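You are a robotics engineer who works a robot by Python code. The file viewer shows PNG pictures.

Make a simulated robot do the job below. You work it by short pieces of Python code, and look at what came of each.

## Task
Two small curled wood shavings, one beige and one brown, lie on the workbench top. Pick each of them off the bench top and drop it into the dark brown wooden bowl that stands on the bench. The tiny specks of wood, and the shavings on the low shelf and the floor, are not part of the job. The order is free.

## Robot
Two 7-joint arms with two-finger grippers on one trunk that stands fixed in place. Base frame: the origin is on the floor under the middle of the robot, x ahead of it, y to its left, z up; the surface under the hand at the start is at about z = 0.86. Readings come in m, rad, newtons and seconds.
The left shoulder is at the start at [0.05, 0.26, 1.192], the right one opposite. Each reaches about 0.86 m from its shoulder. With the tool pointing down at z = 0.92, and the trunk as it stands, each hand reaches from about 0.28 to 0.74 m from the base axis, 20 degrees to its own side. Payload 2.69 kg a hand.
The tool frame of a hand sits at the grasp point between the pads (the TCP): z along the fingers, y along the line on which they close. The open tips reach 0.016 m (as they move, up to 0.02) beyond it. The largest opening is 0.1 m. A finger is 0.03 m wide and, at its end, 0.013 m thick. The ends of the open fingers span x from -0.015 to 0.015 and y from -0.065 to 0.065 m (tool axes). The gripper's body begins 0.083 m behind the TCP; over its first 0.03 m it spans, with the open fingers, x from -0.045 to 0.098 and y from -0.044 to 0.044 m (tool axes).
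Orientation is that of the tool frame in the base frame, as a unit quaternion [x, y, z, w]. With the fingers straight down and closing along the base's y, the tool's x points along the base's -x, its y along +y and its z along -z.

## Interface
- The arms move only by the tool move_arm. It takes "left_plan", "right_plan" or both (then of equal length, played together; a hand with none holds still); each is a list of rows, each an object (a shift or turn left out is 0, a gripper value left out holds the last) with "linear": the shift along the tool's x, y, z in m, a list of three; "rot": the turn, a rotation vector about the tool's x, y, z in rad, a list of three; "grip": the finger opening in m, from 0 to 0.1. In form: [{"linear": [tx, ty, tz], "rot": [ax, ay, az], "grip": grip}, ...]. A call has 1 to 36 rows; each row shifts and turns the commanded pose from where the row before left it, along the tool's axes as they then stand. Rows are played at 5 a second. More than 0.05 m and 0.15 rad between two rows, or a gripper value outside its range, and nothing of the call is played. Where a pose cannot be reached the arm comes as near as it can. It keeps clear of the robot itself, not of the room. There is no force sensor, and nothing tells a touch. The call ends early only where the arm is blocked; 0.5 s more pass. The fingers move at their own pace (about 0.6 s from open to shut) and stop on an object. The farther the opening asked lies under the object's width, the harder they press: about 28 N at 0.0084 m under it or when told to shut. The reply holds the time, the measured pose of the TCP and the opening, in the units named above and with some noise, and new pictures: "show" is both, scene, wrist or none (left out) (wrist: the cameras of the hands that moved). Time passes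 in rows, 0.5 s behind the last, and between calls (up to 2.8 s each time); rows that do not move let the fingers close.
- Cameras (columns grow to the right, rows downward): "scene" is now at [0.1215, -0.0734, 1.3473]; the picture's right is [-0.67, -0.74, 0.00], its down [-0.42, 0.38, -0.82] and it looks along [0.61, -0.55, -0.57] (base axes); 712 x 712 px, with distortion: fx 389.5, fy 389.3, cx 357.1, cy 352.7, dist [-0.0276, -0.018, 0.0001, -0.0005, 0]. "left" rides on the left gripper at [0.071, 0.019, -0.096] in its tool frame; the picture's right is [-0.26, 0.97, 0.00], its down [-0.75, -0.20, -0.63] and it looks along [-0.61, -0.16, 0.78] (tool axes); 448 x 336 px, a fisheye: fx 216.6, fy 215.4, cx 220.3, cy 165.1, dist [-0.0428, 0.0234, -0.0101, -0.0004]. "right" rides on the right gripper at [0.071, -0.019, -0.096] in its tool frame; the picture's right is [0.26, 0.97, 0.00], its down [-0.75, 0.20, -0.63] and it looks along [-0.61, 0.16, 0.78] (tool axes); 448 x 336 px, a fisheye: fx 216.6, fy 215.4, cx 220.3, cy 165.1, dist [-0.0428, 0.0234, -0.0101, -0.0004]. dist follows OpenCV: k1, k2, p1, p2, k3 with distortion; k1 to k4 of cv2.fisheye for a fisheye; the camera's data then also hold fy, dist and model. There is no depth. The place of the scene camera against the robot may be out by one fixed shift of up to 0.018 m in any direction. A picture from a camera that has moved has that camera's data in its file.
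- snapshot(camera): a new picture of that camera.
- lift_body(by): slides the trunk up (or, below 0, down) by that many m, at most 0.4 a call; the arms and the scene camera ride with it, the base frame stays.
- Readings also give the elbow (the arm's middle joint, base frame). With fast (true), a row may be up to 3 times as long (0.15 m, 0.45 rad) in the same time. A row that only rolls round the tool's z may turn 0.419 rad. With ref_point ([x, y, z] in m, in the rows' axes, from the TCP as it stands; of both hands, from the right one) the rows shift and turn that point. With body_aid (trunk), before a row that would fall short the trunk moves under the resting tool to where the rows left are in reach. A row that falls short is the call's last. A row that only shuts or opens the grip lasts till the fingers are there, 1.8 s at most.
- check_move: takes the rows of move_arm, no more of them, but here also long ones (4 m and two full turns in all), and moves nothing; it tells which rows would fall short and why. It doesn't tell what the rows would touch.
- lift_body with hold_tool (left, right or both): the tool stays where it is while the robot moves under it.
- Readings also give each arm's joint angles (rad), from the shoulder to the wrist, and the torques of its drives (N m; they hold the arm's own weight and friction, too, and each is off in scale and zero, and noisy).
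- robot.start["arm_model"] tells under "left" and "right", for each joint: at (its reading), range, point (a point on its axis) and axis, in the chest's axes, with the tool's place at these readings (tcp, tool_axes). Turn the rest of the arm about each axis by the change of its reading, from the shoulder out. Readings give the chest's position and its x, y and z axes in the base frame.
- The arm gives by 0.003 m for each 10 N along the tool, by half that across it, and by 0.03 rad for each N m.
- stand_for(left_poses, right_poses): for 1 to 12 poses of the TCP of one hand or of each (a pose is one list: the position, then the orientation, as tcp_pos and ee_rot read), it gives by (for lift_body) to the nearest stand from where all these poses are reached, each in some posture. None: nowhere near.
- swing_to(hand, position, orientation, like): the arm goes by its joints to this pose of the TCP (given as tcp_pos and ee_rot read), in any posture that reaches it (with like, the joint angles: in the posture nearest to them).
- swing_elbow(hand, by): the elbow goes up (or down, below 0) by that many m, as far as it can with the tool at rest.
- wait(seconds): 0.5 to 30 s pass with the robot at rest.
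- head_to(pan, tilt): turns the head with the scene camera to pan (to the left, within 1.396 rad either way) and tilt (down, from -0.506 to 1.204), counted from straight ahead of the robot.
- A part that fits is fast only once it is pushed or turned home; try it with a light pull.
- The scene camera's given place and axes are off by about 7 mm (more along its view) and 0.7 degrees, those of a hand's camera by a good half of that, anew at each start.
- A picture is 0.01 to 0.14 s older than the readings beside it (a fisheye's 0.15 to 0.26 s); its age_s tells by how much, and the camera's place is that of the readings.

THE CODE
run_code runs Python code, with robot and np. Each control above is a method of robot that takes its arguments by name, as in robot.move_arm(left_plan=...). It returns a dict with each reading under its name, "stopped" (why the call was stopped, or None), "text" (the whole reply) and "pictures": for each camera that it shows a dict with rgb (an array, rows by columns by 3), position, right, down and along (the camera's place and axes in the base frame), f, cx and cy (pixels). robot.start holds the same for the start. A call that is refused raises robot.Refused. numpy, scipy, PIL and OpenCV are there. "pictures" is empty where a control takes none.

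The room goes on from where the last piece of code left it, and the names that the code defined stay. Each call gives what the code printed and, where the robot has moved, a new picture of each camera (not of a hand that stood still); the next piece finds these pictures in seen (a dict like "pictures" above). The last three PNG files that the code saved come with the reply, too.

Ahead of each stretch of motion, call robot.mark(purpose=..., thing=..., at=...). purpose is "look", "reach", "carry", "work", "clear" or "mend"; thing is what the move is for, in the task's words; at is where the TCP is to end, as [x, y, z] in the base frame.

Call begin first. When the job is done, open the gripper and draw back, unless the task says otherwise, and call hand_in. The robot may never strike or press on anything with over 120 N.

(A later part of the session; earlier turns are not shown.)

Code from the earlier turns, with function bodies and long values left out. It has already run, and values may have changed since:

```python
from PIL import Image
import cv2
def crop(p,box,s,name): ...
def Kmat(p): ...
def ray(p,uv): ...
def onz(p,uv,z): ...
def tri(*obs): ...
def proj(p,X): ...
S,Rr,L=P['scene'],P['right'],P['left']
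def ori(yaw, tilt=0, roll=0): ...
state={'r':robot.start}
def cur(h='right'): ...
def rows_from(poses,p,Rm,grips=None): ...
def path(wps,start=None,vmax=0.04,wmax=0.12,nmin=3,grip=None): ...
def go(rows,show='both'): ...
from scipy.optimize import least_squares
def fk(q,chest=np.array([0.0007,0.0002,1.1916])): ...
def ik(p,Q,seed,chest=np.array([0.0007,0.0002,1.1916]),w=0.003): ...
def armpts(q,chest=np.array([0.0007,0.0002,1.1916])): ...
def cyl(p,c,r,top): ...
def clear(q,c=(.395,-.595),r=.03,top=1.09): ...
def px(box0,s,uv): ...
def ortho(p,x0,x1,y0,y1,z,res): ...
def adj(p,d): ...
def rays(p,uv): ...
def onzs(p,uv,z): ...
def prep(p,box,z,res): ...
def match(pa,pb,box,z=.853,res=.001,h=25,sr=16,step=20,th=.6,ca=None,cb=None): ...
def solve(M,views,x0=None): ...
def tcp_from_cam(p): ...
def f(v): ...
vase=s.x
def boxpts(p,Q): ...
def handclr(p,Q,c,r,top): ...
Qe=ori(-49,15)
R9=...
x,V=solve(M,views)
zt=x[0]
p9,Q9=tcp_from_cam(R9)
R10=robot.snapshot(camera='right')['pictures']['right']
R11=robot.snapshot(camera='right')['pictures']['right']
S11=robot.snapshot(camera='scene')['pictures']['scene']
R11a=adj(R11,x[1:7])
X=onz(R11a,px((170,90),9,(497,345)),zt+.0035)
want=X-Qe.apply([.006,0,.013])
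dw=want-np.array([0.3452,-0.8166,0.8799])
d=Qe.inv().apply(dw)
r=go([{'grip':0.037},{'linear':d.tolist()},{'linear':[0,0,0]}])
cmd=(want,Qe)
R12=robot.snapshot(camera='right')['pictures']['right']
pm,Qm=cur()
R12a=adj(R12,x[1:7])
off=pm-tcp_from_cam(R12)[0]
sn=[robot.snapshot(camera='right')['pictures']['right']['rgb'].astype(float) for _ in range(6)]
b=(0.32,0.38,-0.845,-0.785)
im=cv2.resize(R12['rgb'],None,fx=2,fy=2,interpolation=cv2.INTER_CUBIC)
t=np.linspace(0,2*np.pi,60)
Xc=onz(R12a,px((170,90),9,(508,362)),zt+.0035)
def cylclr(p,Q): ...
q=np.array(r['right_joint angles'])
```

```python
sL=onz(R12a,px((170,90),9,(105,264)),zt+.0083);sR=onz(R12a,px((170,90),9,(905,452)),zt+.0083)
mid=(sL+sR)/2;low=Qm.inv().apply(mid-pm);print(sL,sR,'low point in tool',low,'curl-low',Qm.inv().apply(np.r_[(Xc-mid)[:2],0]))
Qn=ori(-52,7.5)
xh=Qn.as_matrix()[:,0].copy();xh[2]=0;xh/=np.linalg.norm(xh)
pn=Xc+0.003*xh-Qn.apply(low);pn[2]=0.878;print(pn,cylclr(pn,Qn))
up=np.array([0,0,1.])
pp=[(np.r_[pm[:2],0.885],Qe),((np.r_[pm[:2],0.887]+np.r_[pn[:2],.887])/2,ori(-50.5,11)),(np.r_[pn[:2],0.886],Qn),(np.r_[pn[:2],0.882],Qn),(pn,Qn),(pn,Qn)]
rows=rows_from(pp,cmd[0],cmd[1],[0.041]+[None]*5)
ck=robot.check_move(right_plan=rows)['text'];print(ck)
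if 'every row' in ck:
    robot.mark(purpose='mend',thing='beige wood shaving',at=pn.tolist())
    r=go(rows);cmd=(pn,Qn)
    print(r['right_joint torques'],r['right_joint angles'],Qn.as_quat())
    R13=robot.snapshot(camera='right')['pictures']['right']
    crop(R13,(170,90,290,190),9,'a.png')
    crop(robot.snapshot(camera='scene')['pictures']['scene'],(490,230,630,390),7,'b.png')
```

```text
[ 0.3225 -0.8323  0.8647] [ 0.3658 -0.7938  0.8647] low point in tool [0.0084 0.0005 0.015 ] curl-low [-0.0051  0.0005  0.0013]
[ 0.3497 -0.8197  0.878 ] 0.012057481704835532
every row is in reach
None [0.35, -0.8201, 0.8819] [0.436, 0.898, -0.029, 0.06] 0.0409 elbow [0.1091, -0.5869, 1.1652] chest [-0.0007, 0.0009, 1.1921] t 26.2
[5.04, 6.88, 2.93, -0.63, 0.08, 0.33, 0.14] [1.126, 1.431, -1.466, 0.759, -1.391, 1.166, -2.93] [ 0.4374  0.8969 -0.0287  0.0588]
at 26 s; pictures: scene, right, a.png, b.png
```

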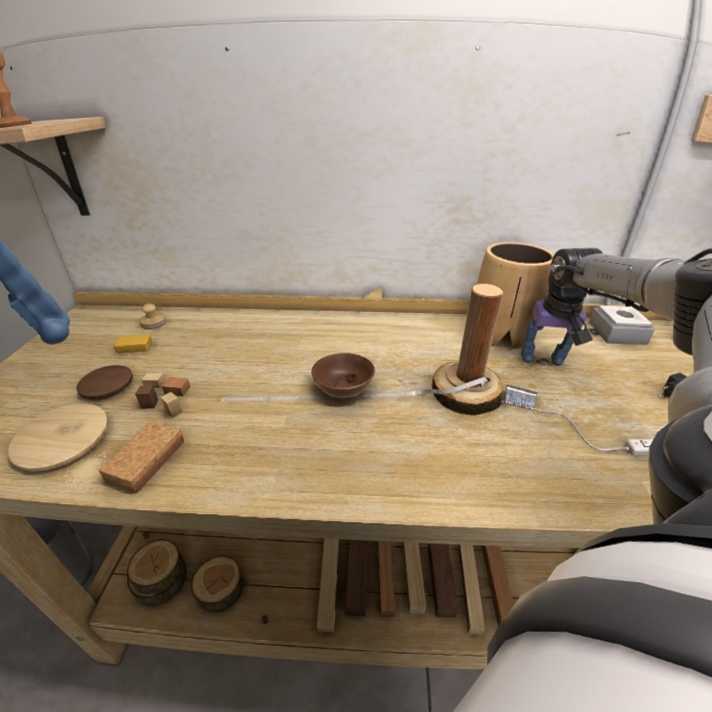

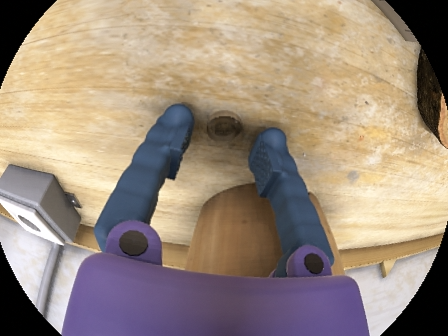

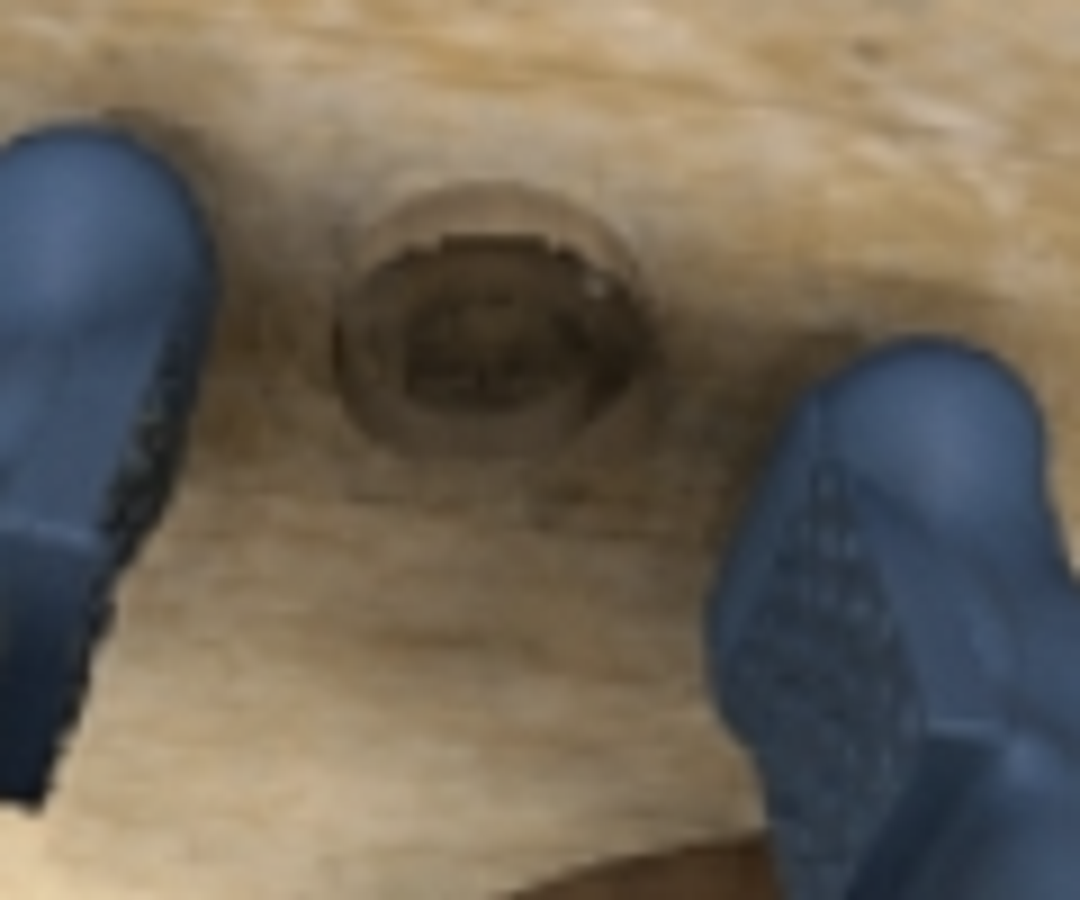

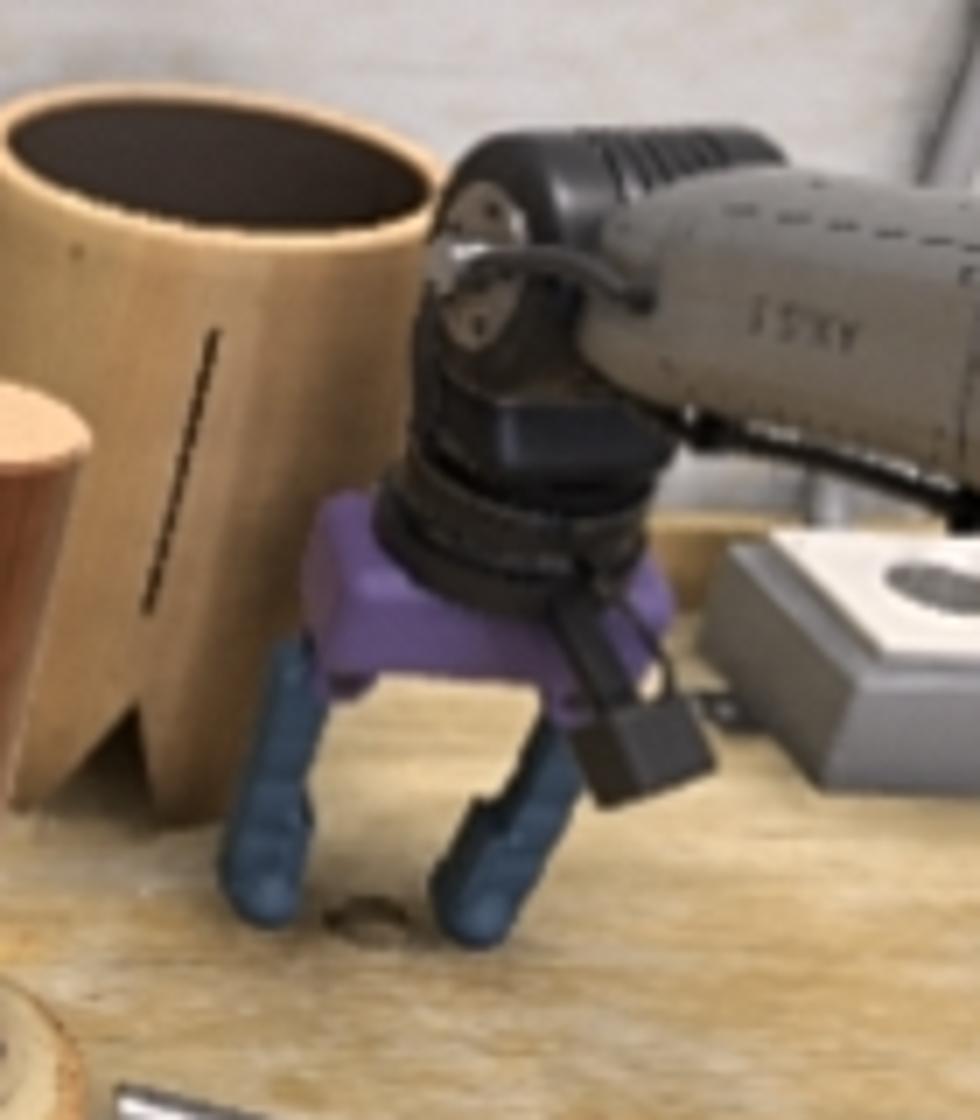

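```python
pm,Qm=cur()
R13a=adj(R13,x[1:7]); R13a['position']=R13a['position']+pm-tcp_from_cam(R13)[0]
Xc=onz(R13a,px((170,90),9,(497,322)),zt+.0035)
sL=onz(R13a,px((170,90),9,(82,258)),zt+.0083);sR=onz(R13a,px((170,90),9,(927,455)),zt+.0083);mid=(sL+sR)/2
print(Xc,'curl-low',Qm.inv().apply(np.r_[(Xc-mid)[:2],0]))
z=[0,0,0]
r=go([{'linear':z,'grip':g} for g in (0.033,0.028,0.024,0.0205,0.017)]+[{'linear':z}]*2)
print(r['right_joint torques'])
R14=robot.snapshot(camera='right')['pictures']['right']
crop(R14,(170,90,290,190),9,'a.png')
```

```text
[ 0.3467 -0.817   0.8599] curl-low [-0.0012 -0.0014  0.0002]
None [0.3505, -0.8178, 0.8835] [0.438, 0.897, -0.023, 0.062] 0.0203 elbow [0.1091, -0.5869, 1.1652] chest [-0.001, 0.0016, 1.1919] t 29.2
[2.53, 5.9, 1.17, -0.71, -0.07, 0.32, 0.04]
at 29 s; pictures: scene, right, a.png
```

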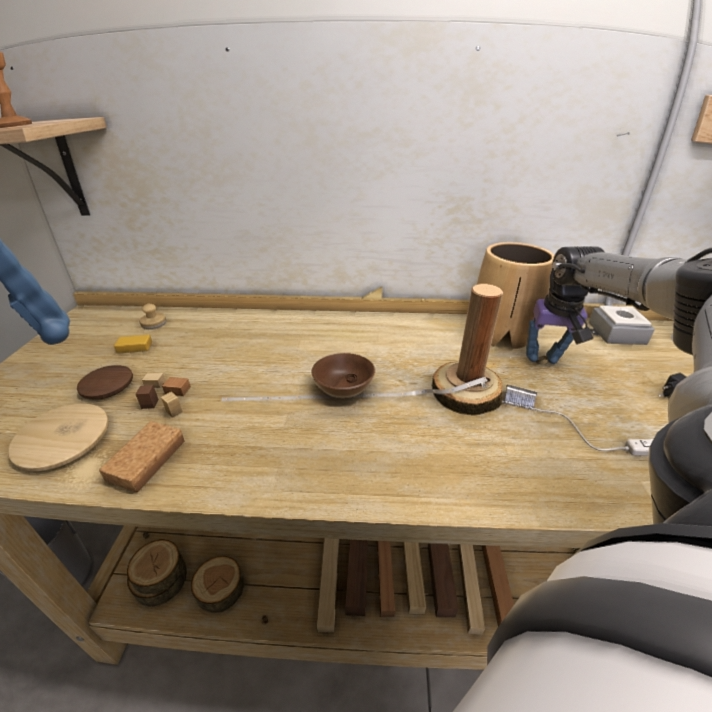

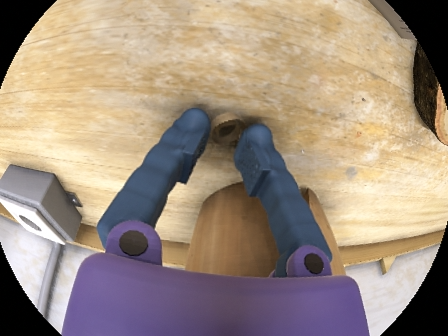

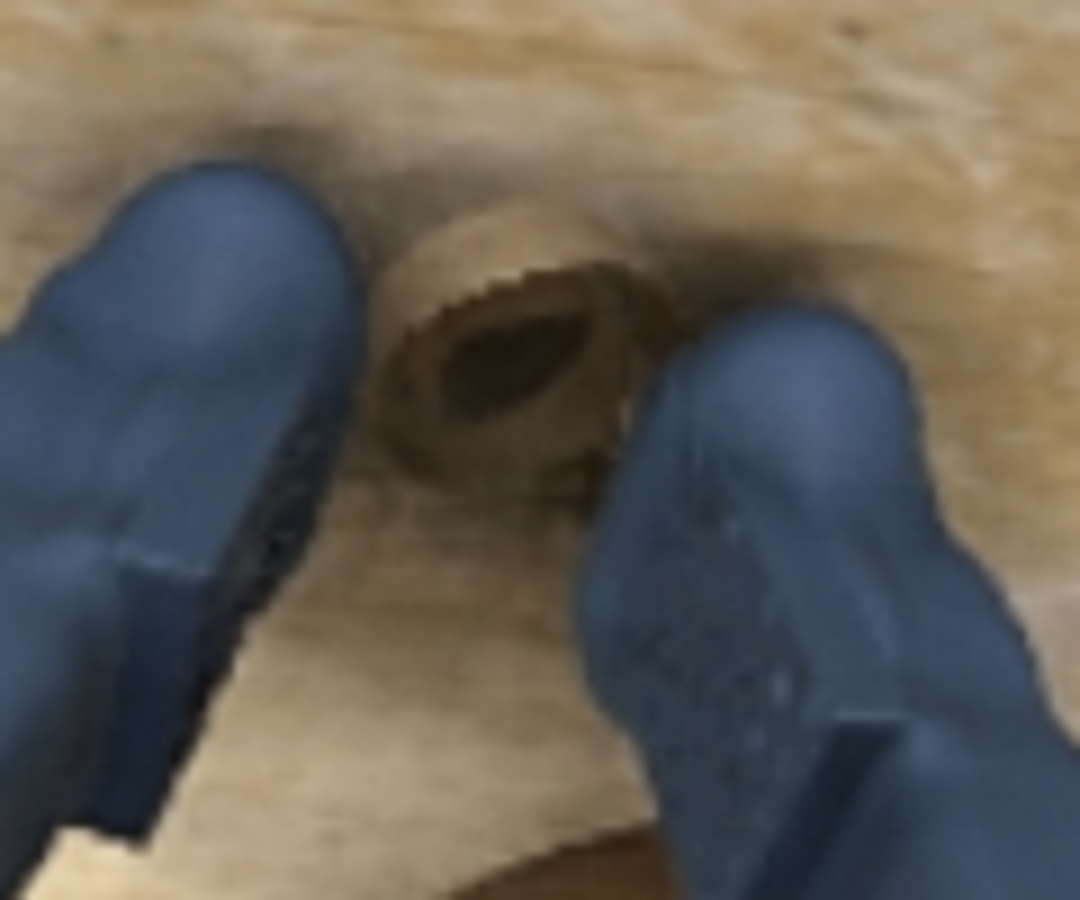

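```python
robot.mark(purpose='carry',thing='beige wood shaving',at=[0.567,-0.443,0.912])
zn=Qn.as_matrix()[:,2]
pp=[(pn-zn*s_,Qn) for s_ in (.003,.007,.012,.018,.024,.024)]
r=go(rows_from(pp,*cmd));cmd=pp[-1]
print(r['right_joint torques'],cmd[0])
R15=robot.snapshot(camera='right')['pictures']['right']
crop(R15,(170,90,290,190),9,'a.png')
crop(robot.snapshot(camera='scene')['pictures']['scene'],(515,310,595,380),13,'b.png')
```

```text
None [0.349, -0.8143, 0.9022] [0.437, 0.897, -0.029, 0.058] 0.017 elbow [0.0982, -0.5875, 1.1745] chest [0.0005, -0.0002, 1.1911] t 30.6
[6.49, 7.96, 5.19, -1.39, 0.13, 0.01, 0.03] [ 0.3478 -0.8173  0.9018]
at 31 s; pictures: scene, right, a.png, b.png
```

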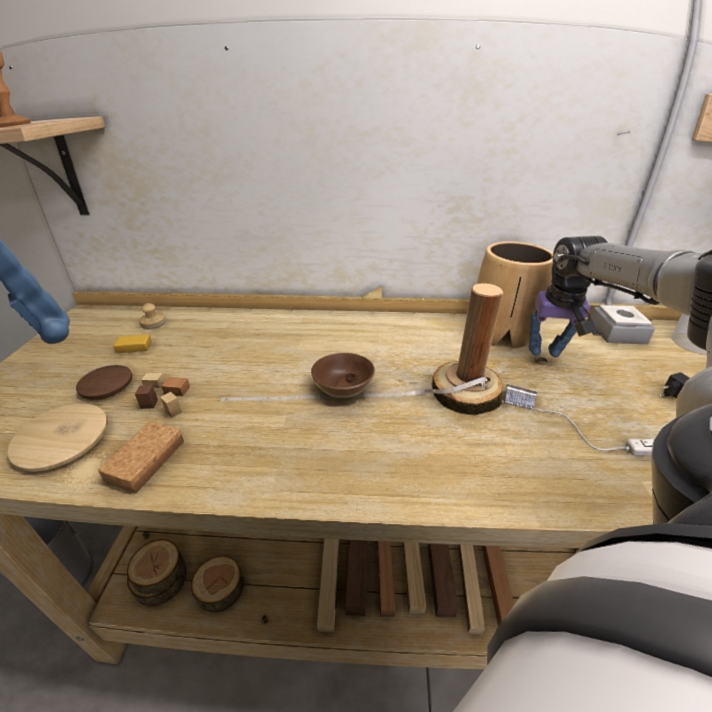

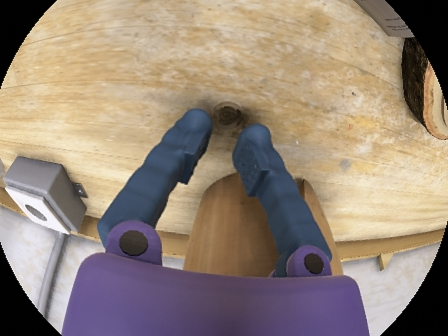

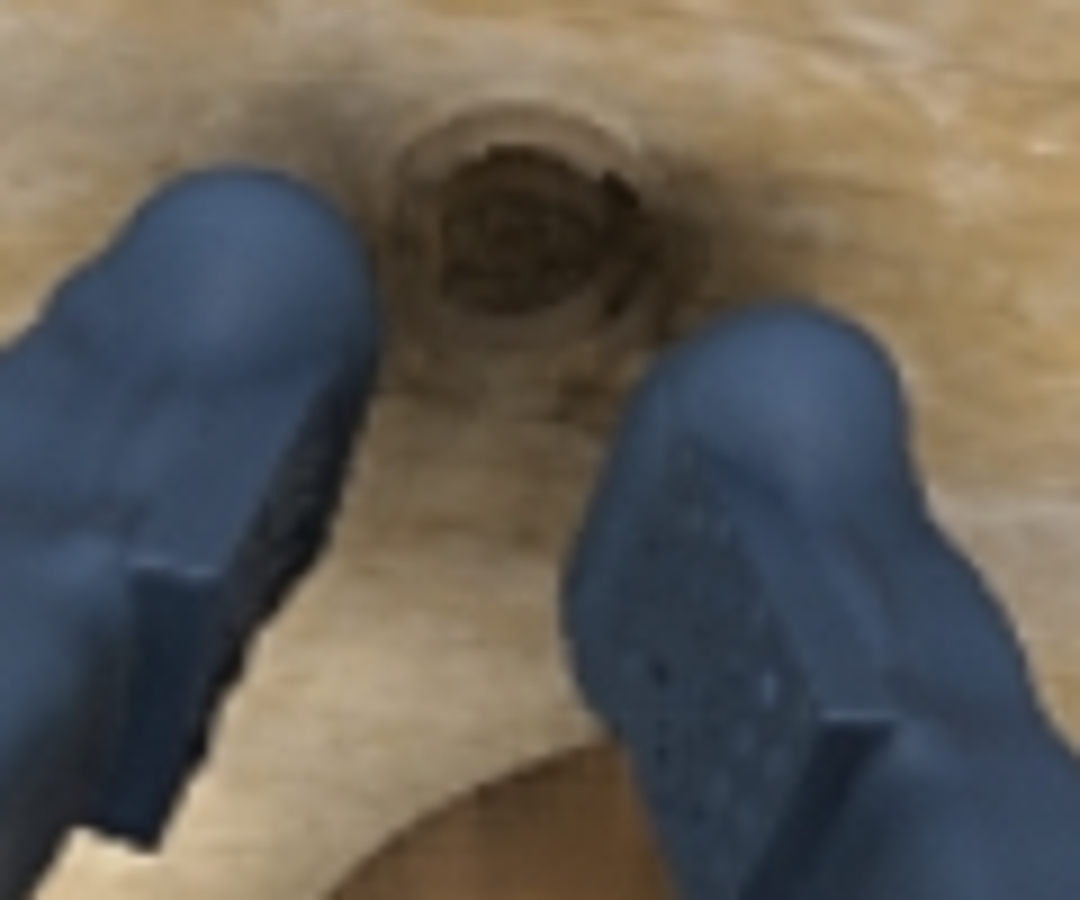

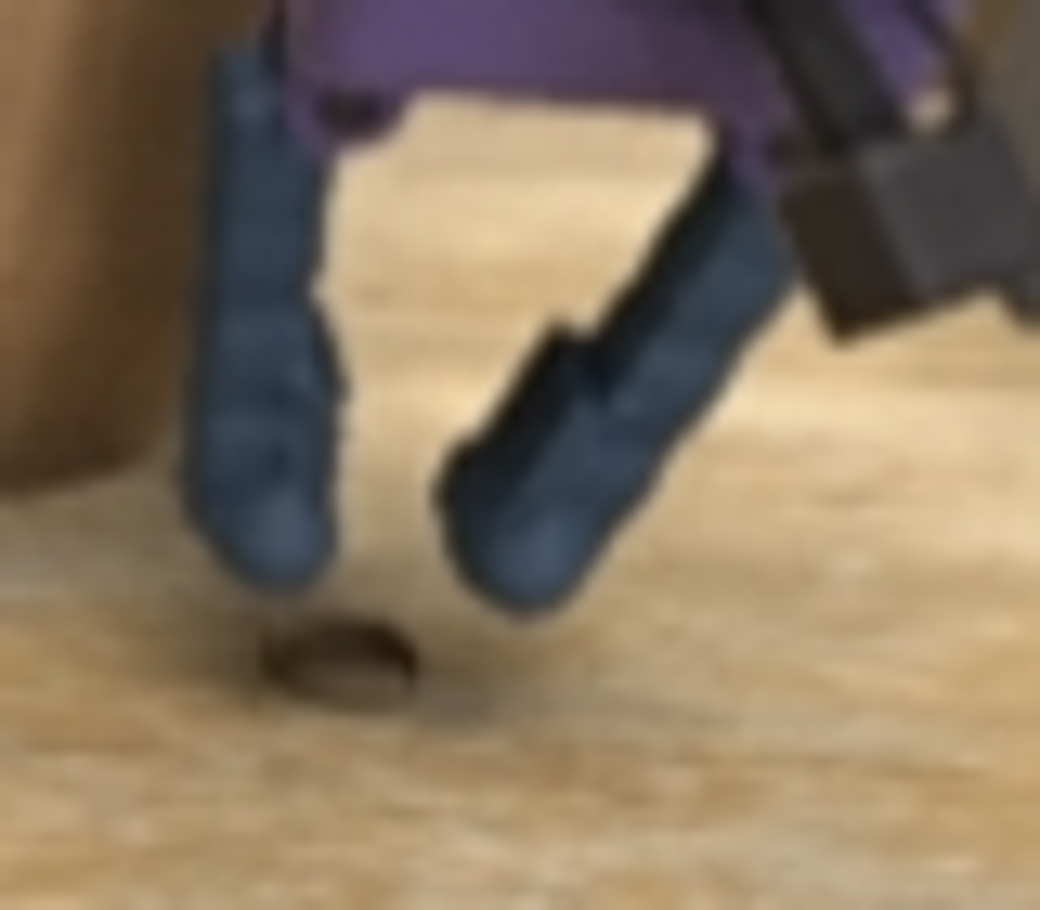

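```python
pm,Qm=cur()
sn=[robot.snapshot(camera='right')['pictures']['right'] for _ in range(8)]
R15a=adj(sn[0],x[1:7]); R15a['position']=R15a['position']+pm-tcp_from_cam(sn[0])[0]
R15a['rgb']=np.mean([s_['rgb'].astype(float) for s_ in sn],0)
def enh(a,box,s):
    c=a[box[1]:box[3],box[0]:box[2]].astype(np.float32)
    c=np.clip((c-20)/(150-20),0,1)**.8*255
    return cv2.resize(c,None,fx=s,fy=s,interpolation=cv2.INTER_LANCZOS4).clip(0,255).astype(np.uint8)
Image.fromarray(np.vstack([np.hstack([enh(R15a['rgb'],(203,92,258,147),10),enh(R14['rgb'],(203,102,258,157),10)]),np.hstack([enh(R13['rgb'],(198,102,253,157),10),enh(R11['rgb'],(198,102,253,157),10)])])).save('a.png')
Xc=onz(R15a,px((170,90),9,(530,232)),zt+.0035);print(Xc)
ss_=[robot.snapshot(camera='scene')['pictures']['scene'] for _ in range(8)]
Sm=np.mean([s_['rgb'].astype(float) for s_ in ss_],0)
Image.fromarray(np.hstack([enh(Sm,(528,348,556,372),20),enh(S['rgb']*.8,(528,348,556,372),20)])).save('b.png')
```

```text
[ 0.3512 -0.8124  0.8599]
at 31 s; pictures: a.png, b.png
```

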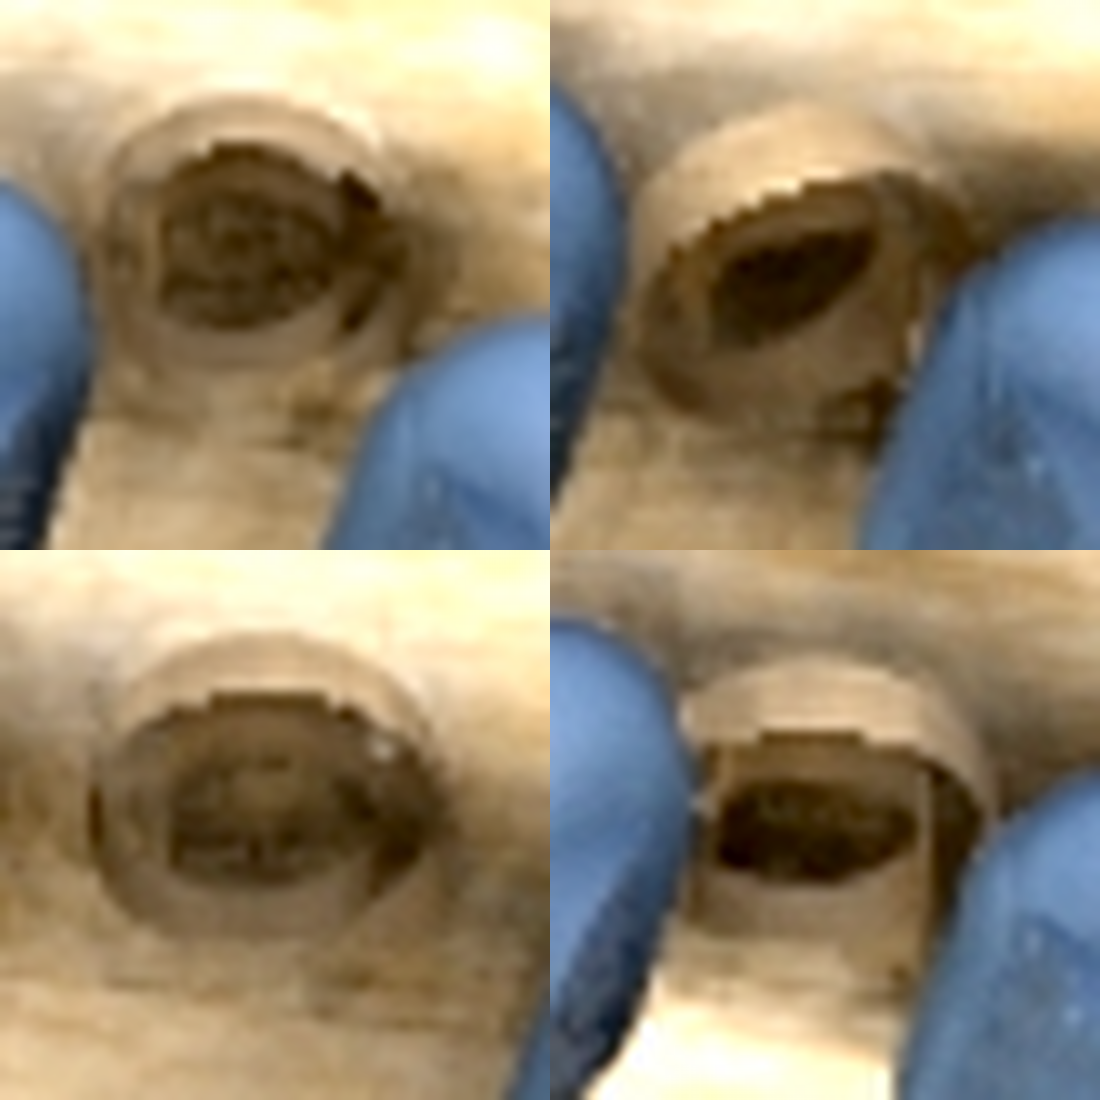

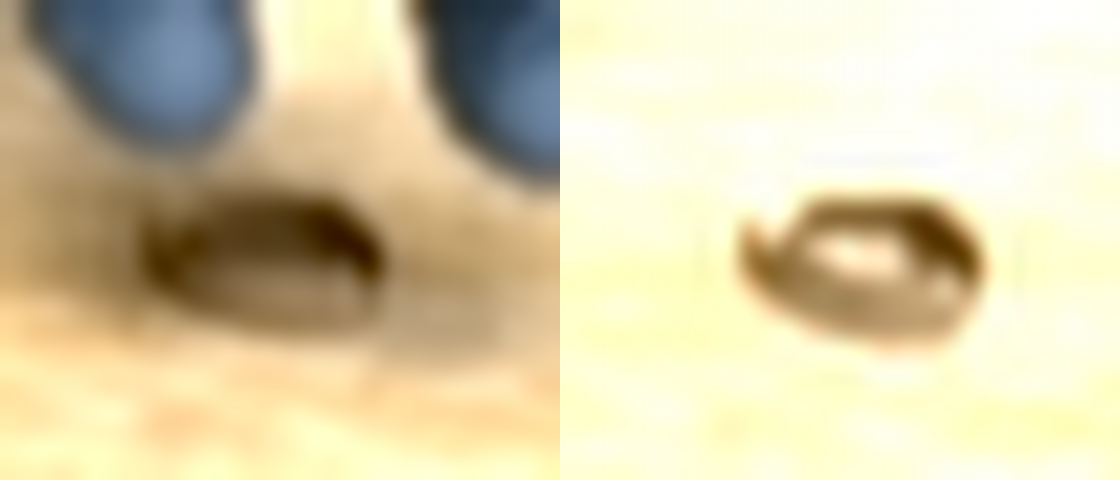

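```python
cmd=cur()
Qr=ori(-52,7.5,-3.5);print(Qr.as_matrix()[:,1])
pr=Xc+0.003*xh-Qr.apply(low);pr[2]=0.880;print(pr,cylclr(pr,Qr))
pp=[(np.r_[(cmd[0][:2]+pr[:2])/2,0.900],ori(-52,7.5,-1.75)),(np.r_[pr[:2],0.895],Qr),(np.r_[pr[:2],0.888],Qr),(np.r_[pr[:2],0.883],Qr),(pr,Qr),(pr,Qr)]
rows=[{'linear':[0,0,0],'grip':0.038}]+rows_from(pp,*cmd)
rows=rows_from(pp,*cmd,[0.038]+[None]*5)
ck=robot.check_move(right_plan=rows)['text'];print(ck)
robot.mark(purpose='mend',thing='beige wood shaving',at=pr.tolist())
r=go(rows);cmd=(pr,Qr)
print(r['right_joint torques'],Qr.as_quat())
R16=robot.snapshot(camera='right')['pictures']['right']
crop(R16,(170,90,290,190),9,'a.png')
```

```text
[0.7816 0.6208 0.0605]
[ 0.3522 -0.816   0.88  ] 0.013834631271164688
every row is in reach
None [0.3528, -0.8185, 0.8812] [0.434, 0.898, -0.002, 0.074] 0.0377 elbow [0.1097, -0.584, 1.1657] chest [-0.0009, 0.002, 1.1924] t 31.9
[5.34, 8.14, 3.26, -0.93, 0.12, 0.08, 0.12] [ 0.4354  0.8973 -0.0013  0.0721]
at 32 s; pictures: scene, right, a.png
```

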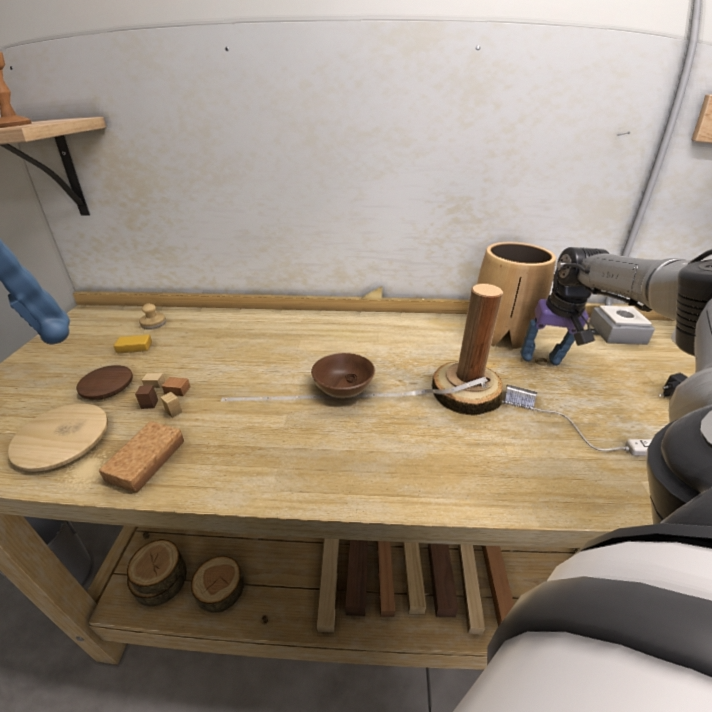

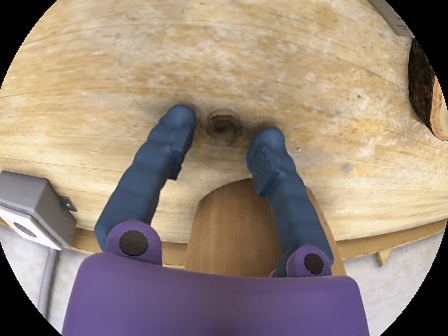

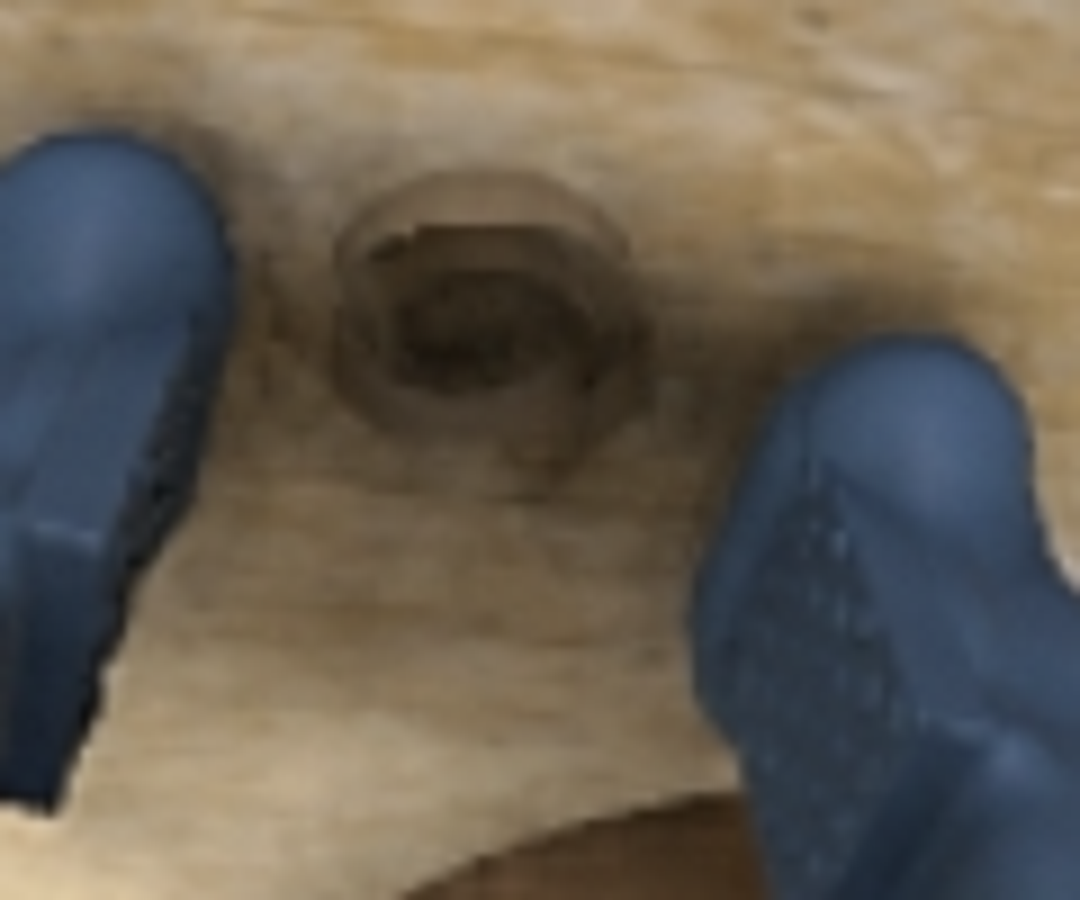

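```python
r=robot.wait(seconds=0.5);state['r']=r
print(r['time'],r['right_tcp_pos'],r['right_ee_rot'],r['right_width'],r['right_joint torques'],r['chest position'],r['chest axes'])
def jac(q,ch):
    p,Q,_=fk(q,ch);return np.array([(fk(q+1e-5*np.eye(7)[i],ch)[0]-p)/1e-5 for i in range(7)])
q=np.array(r['right_joint angles']);print(q,fk(q,np.array(r['chest position']))[0]);print(jac(q,np.array(r['chest position'])).T)
crop(robot.snapshot(camera='scene')['pictures']['scene'],(515,310,595,380),13,'b.png')
R16=robot.snapshot(camera='right')['pictures']['right']
crop(R16,(150,90,300,200),7,'a.png')
```

```text
32.4 [0.3528, -0.8185, 0.8811] [0.434, 0.898, -0.002, 0.073] 0.0377 [5.25, 8.1, 3.16, -1.25, 0.13, 0.06, 0.05] [-0.0009, 0.0019, 1.1922] [[1.0, 0.0, 0.0003], [0.0, 1.0, -0.0009], [-0.0003, 0.0009, 1.0]]
[ 1.105  1.438 -1.445  0.744 -1.318  1.159 -2.979] [ 0.352  -0.8162  0.8818]
[[ 0.3104 -0.4987  0.2745  0.2249  0.1262 -0.1494 -0.    ]
 [ 0.     -0.4101  0.0187  0.3261  0.1389  0.1374  0.    ]
 [ 0.3029  0.2507  0.2342 -0.0741  0.0075 -0.0289 -0.    ]]
at 32 s; pictures: scene, b.png, a.png
```

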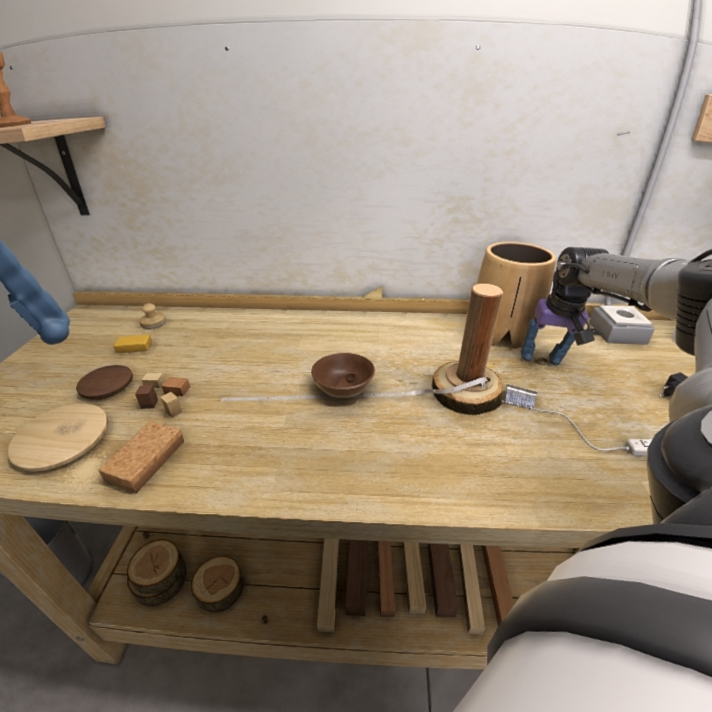

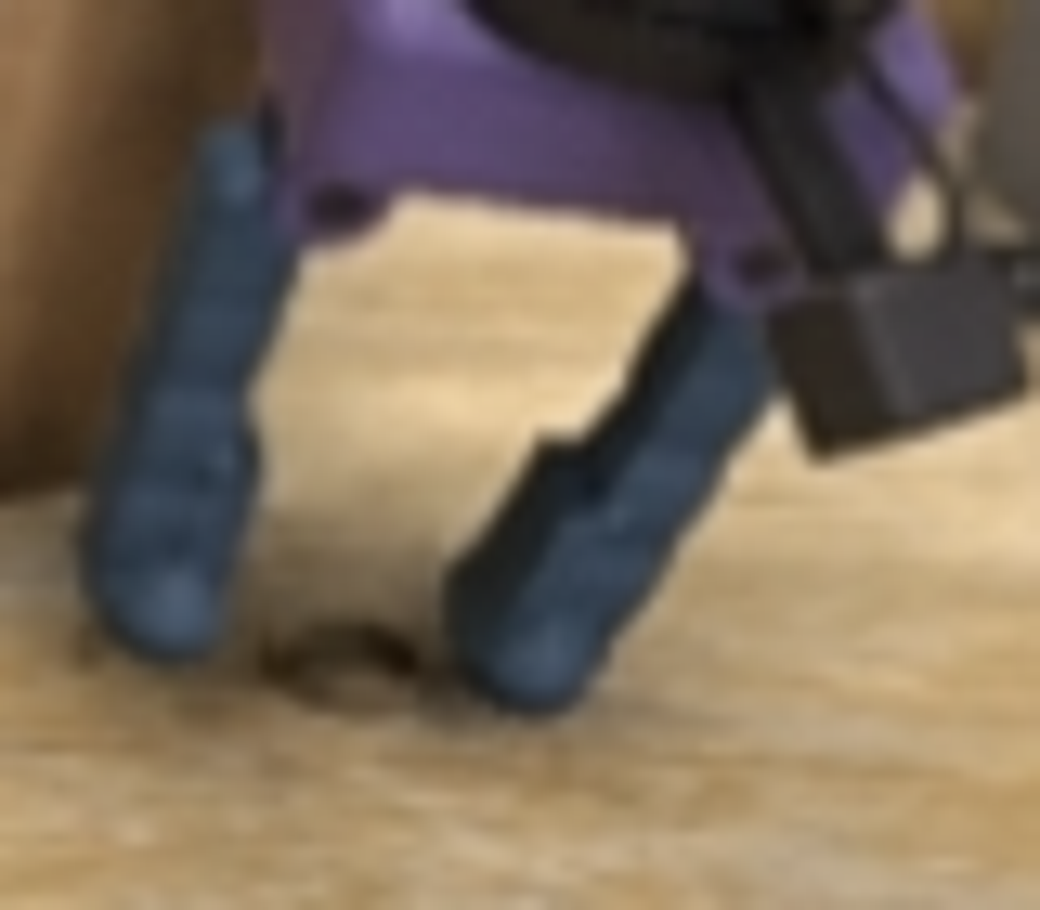

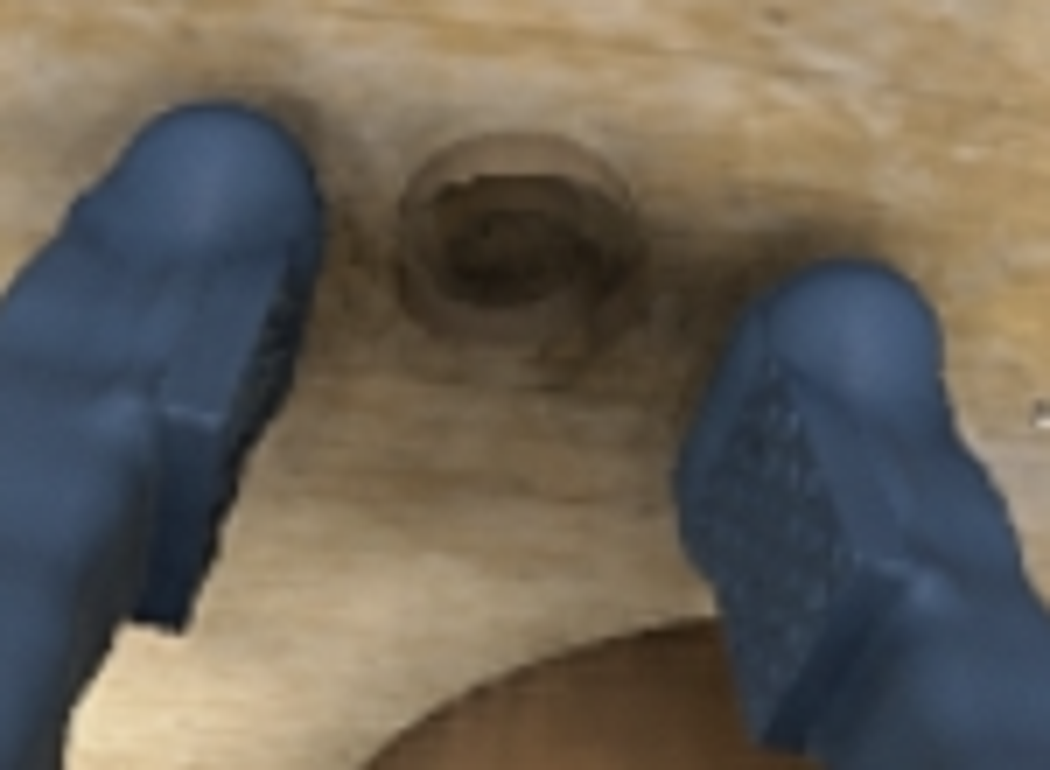

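```python
ref=V['R9']
def pnp(p):
    d=x[1:7].copy()
    for it in range(2):
        m=match(ref,p,(0.18,0.50,-0.98,-0.64),z=zt,res=.0005,h=22,sr=12,step=14,th=.65,cb=d)
        ua=np.array([k[0] for k in m]);ub=np.array([k[1] for k in m]);W=np.array([k[2] for k in m])
        A=onzs(ref,ua,zt);keep=np.hypot(A[:,0]-.348,A[:,1]+.815)>.03
        def f(dd): return np.einsum('nij,nj->ni',W,(onzs(adj(p,dd),ub,zt)-A)[:,:2])[keep].ravel()/.0003
        s=least_squares(f,d,loss='soft_l1',x_scale=.001);d=s.x
    return adj(p,d),keep.sum(),np.sqrt(np.mean(s.fun**2))
B0=np.stack([ref['right'],ref['down'],ref['along']],1)
pa=adj(R9,x[1:7]);Ba=np.stack([pa['right'],pa['down'],pa['along']],1)
COf=Ba.T@(p9-pa['position']);CBf=Ba.T@Q9.as_matrix()
for n,p,w,zr in [('R9',R9,.0441,.8817),('R10',R10,.026,0),('R11',R11,.0174,.8845),('R12',R12,.0366,.8813),('R13',R13,.0409,.8819),('R14',R14,.0203,.8835),('R15',sn[0],.017,.9022),('R16',R16,.0377,.8811)]:
    a,k,e=pnp(p);B=np.stack([a['right'],a['down'],a['along']],1)
    tp=a['position']+B@COf;Rt=B@CBf
    yy=(0.0655+(w-.0441)*1.1)/2
    print(n,k,round(e,2),'tcp',tp,'read',zr,'roll',round(np.degrees(Rt[2,1]),2),'pitch',round(np.degrees(-Rt[2,0]),2),'tip centres above bench mm',[round(1000*((tp+Rt@[.0084,s_*yy,.015])[2]-zt),1) for s_ in (-1,1)])
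```

```text
R9 412 0.03 tcp [ 0.3453 -0.8146  0.8837] read 0.8817 roll 0.14 pitch 14.93 tip centres above bench mm [np.float64(10.5), np.float64(10.6)]
R10 394 1.25 tcp [ 0.3453 -0.8156  0.8809] read 0 roll 0.03 pitch 14.98 tip centres above bench mm [np.float64(7.8), np.float64(7.9)]
R11 395 0.54 tcp [ 0.3452 -0.8157  0.8838] read 0.8845 roll 0.19 pitch 14.68 tip centres above bench mm [np.float64(10.7), np.float64(10.8)]
R12 413 0.54 tcp [ 0.3443 -0.8164  0.8812] read 0.8813 roll -0.1 pitch 14.63 tip centres above bench mm [np.float64(8.2), np.float64(8.1)]
R13 381 1.05 tcp [ 0.3498 -0.8201  0.8811] read 0.8819 roll 0.19 pitch 7.62 tip centres above bench mm [np.float64(8.6), np.float64(8.8)]
R14 378 1.34 tcp [ 0.3497 -0.8197  0.8844] read 0.8835 roll 0.72 pitch 7.67 tip centres above bench mm [np.float64(11.8), np.float64(12.3)]
R15 372 1.5 tcp [ 0.3478 -0.8172  0.8998] read 0.9022 roll -0.12 pitch 7.58 tip centres above bench mm [np.float64(27.4), np.float64(27.3)]
R16 368 1.45 tcp [ 0.3517 -0.8189  0.8825] read 0.8811 roll 3.43 pitch 7.66 tip centres above bench mm [np.float64(8.4), np.float64(11.9)]
at 32 s; pictures: none, as the robot has not moved
```

```python
def report(r,name='a.png'):
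    p=robot.snapshot(camera='right')['pictures']['right']
    a,k,e=pnp(p);B=np.stack([a['right'],a['down'],a['along']],1)
    tp=a['position']+B@COf;Rt=B@CBf;w=r['right_width'];yy=(0.0655+(w-.0441)*1.1)/2
    print(k,round(e,2),'tcp',tp,'roll',round(np.degrees(Rt[2,1]),2),'tips',[round(float(1000*((tp+Rt@[.0084,s_*yy,.015])[2]-zt)),1) for s_ in (-1,1)],r['right_joint torques'])
    im=np.clip(p['rgb'][90:190,170:290].astype(float)*1.5,0,255).astype(np.uint8)
    Image.fromarray(im).resize((1080,900),Image.BICUBIC).save(name)
    crop(robot.snapshot(camera='scene')['pictures']['scene'],(515,320,585,375),13,'b.png')
    return p,a,tp,Rt
z=[0,0,0]
r=go([{'linear':z,'grip':g} for g in (0.03,0.025,0.018)]+[{'linear':z}]*2)
R17=report(r)
```

```text
None [0.3522, -0.8175, 0.8839] [0.433, 0.898, 0.001, 0.073] 0.0172 elbow [0.1079, -0.5835, 1.1663] chest [-0.0012, 0.0022, 1.1922] t 38.7
363 1.44 tcp [ 0.3509 -0.819   0.8845] roll 3.69 tips [11.0, 13.3] [3.82, 6.35, 2.66, -0.27, 0.25, 0.27, 0.06]
at 39 s; pictures: scene, right, a.png, b.png
```

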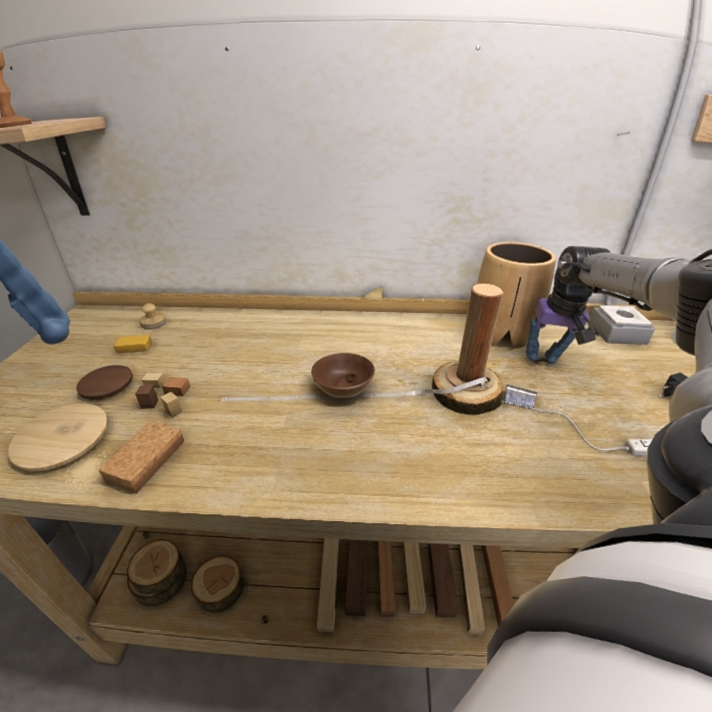

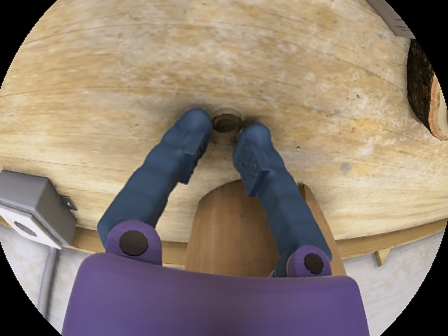

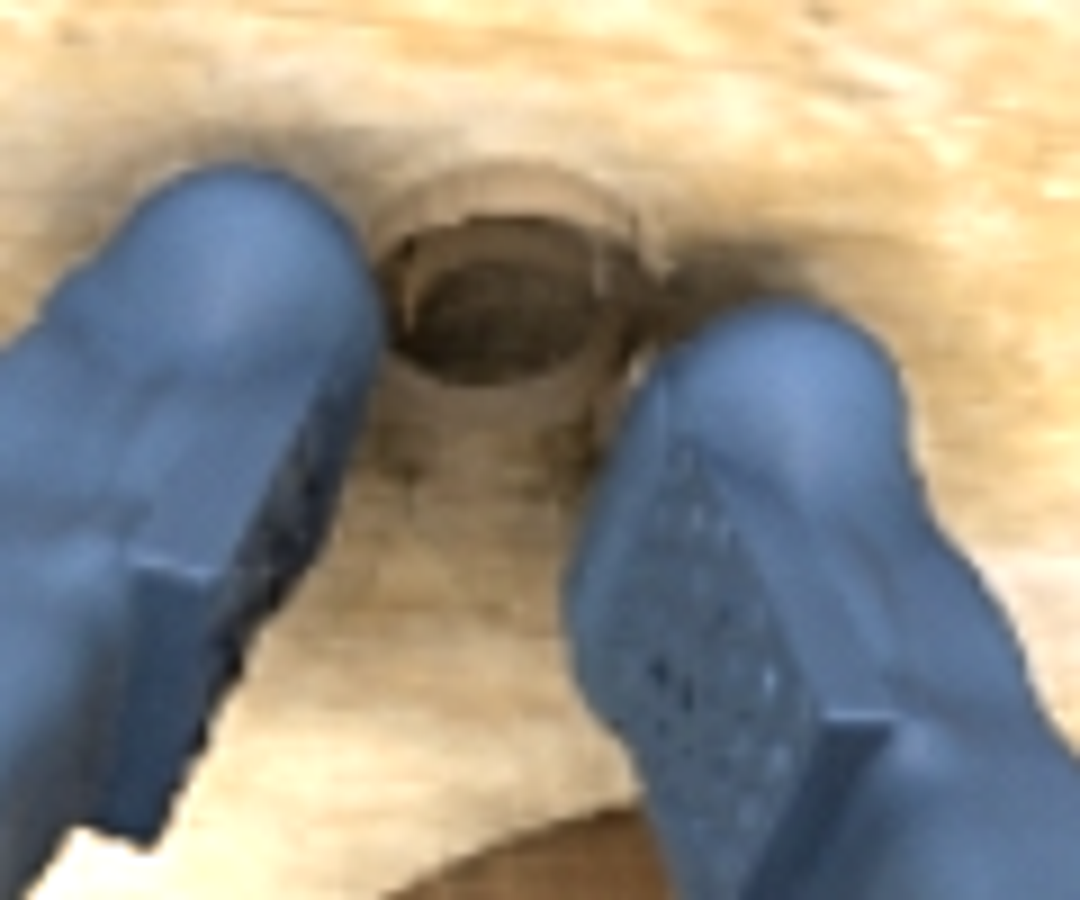

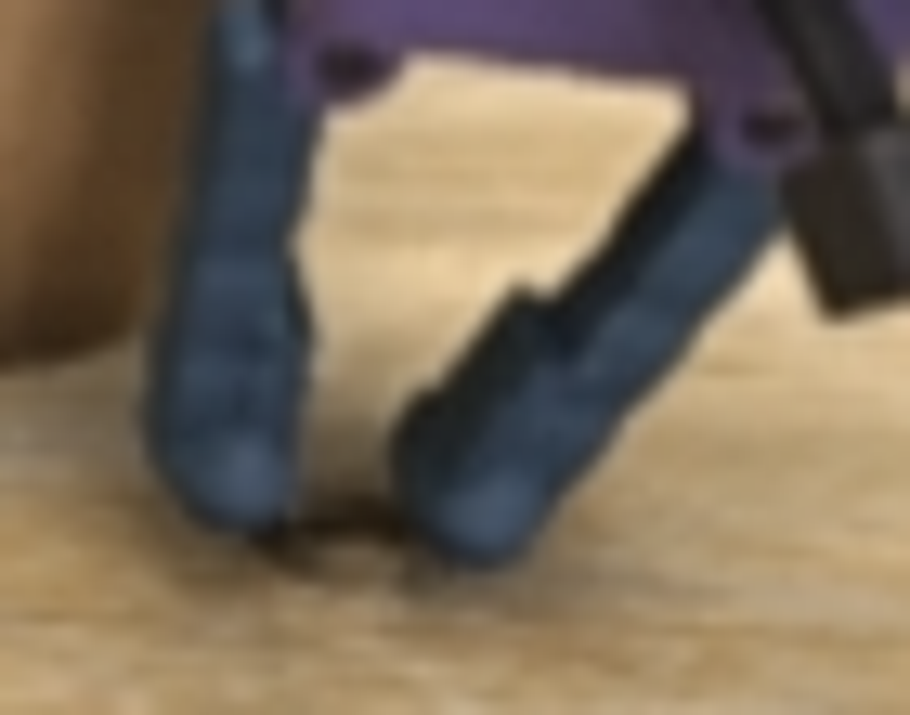

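```python
p17,a17,tp17,Rt17=R17
Xc=onz(a17,px((170,90),9,(517,300)),zt+.0035);print('curl',Xc)
a16=pnp(R16)[0];print('curl before',onz(a16,px((170,90),9,(490,315)),zt+.0035))
im=cv2.resize(R16['rgb'],None,fx=2,fy=2,interpolation=cv2.INTER_CUBIC)
t=np.linspace(0,2*np.pi,90)
for zz,rr in [(zt,.063),(.893,.070),(.92,.072),(.939,.073)]:
    for u in proj(a16,np.stack([vase[0]+rr*np.cos(t),vase[1]+rr*np.sin(t),0*t+zz],1)): cv2.circle(im,tuple(((u+.5)*2).astype(int).tolist()),1,(0,255,0),-1)
Image.fromarray(im[300:620,300:760]).resize((1150,800),Image.BICUBIC).save('c.png')
for u in [(622,150),(605,240),(580,320),(550,390)]:
    o,d=ray(V['S'],px((400,230),4,u)); tt=((vase[:2]-o[:2])@d[:2])/(d[:2]@d[:2]);p=o+tt*d;print('sil',round(p[2],3),round(np.hypot(*(p[:2]-vase[:2])),4))
vo=np.array([-0.0012,-0.0029,-0.0024])   # grain-measured pose minus my commanded pose
for yaw in (-52,-55,-58,-62):
    for tl in (0,1):
        Q=ori(yaw,tl);p=Xc-Q.apply([.000,.0005,.015]);p[2]=.8797
        rows,_=path([(p-vo+[0,0,.008],Q),(p-vo,Q)],start=cmd,vmax=.01,wmax=.05)
        qq,e=ik(p,Q,q)
        print(yaw,tl,p,qq,round(e,4),'cyl',round(cylclr(p,Q),4),robot.check_move(right_plan=rows)['text'][:110])
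```

```text
curl [ 0.3496 -0.8138  0.8599]
curl before [ 0.349  -0.8153  0.8599]
sil 1.038 0.0721
sil 0.988 0.0765
sil 0.94 0.076
sil 0.894 0.0714
-52 0 [ 0.3492 -0.8141  0.8797] [ 0.9777  1.3383 -1.1437  0.6143 -1.5277  1.3679 -2.982 ] 0.0064 cyl 0.005 right hand would fall short: row 6 (row 6: joint 7 at its end (1 is at the shoulder); short by 0.005 m and 0.0
-52 1 [ 0.349  -0.8139  0.8797] [ 0.9891  1.3476 -1.1775  0.6254 -1.5062  1.346  -2.982 ] 0.0038 cyl 0.0065 every row is in reach
-55 0 [ 0.3491 -0.8141  0.8797] [ 1.1022  1.3116 -1.332   0.5374 -1.4449  1.359  -2.982 ] 0.0011 cyl 0.0051 every row is in reach
-55 1 [ 0.349  -0.8139  0.8797] [ 1.1642  1.3335 -1.4635  0.574  -1.3795  1.3193 -2.9684] 0.0 cyl 0.0065 every row is in reach
-58 0 [ 0.3491 -0.8141  0.8797] [ 1.1742  1.3065 -1.4673  0.5198 -1.3755  1.3443 -2.9435] 0.0001 cyl 0.0051 every row is in reach
-58 1 [ 0.349  -0.8138  0.8797] [ 1.165   1.3335 -1.4647  0.5745 -1.3802  1.3193 -2.9152] 0.0 cyl 0.0064 every row is in reach
-62 0 [ 0.3491 -0.814   0.8797] [ 1.1747  1.3067 -1.4685  0.5202 -1.3749  1.3441 -2.8735] 0.0 cyl 0.0049 every row is in reach
-62 1 [ 0.349  -0.8138  0.8797] [ 1.1662  1.3333 -1.4663  0.575  -1.381   1.3194 -2.8445] 0.0 cyl 0.0064 every row is in reach
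at 39 s; pictures: scene, c.png
```

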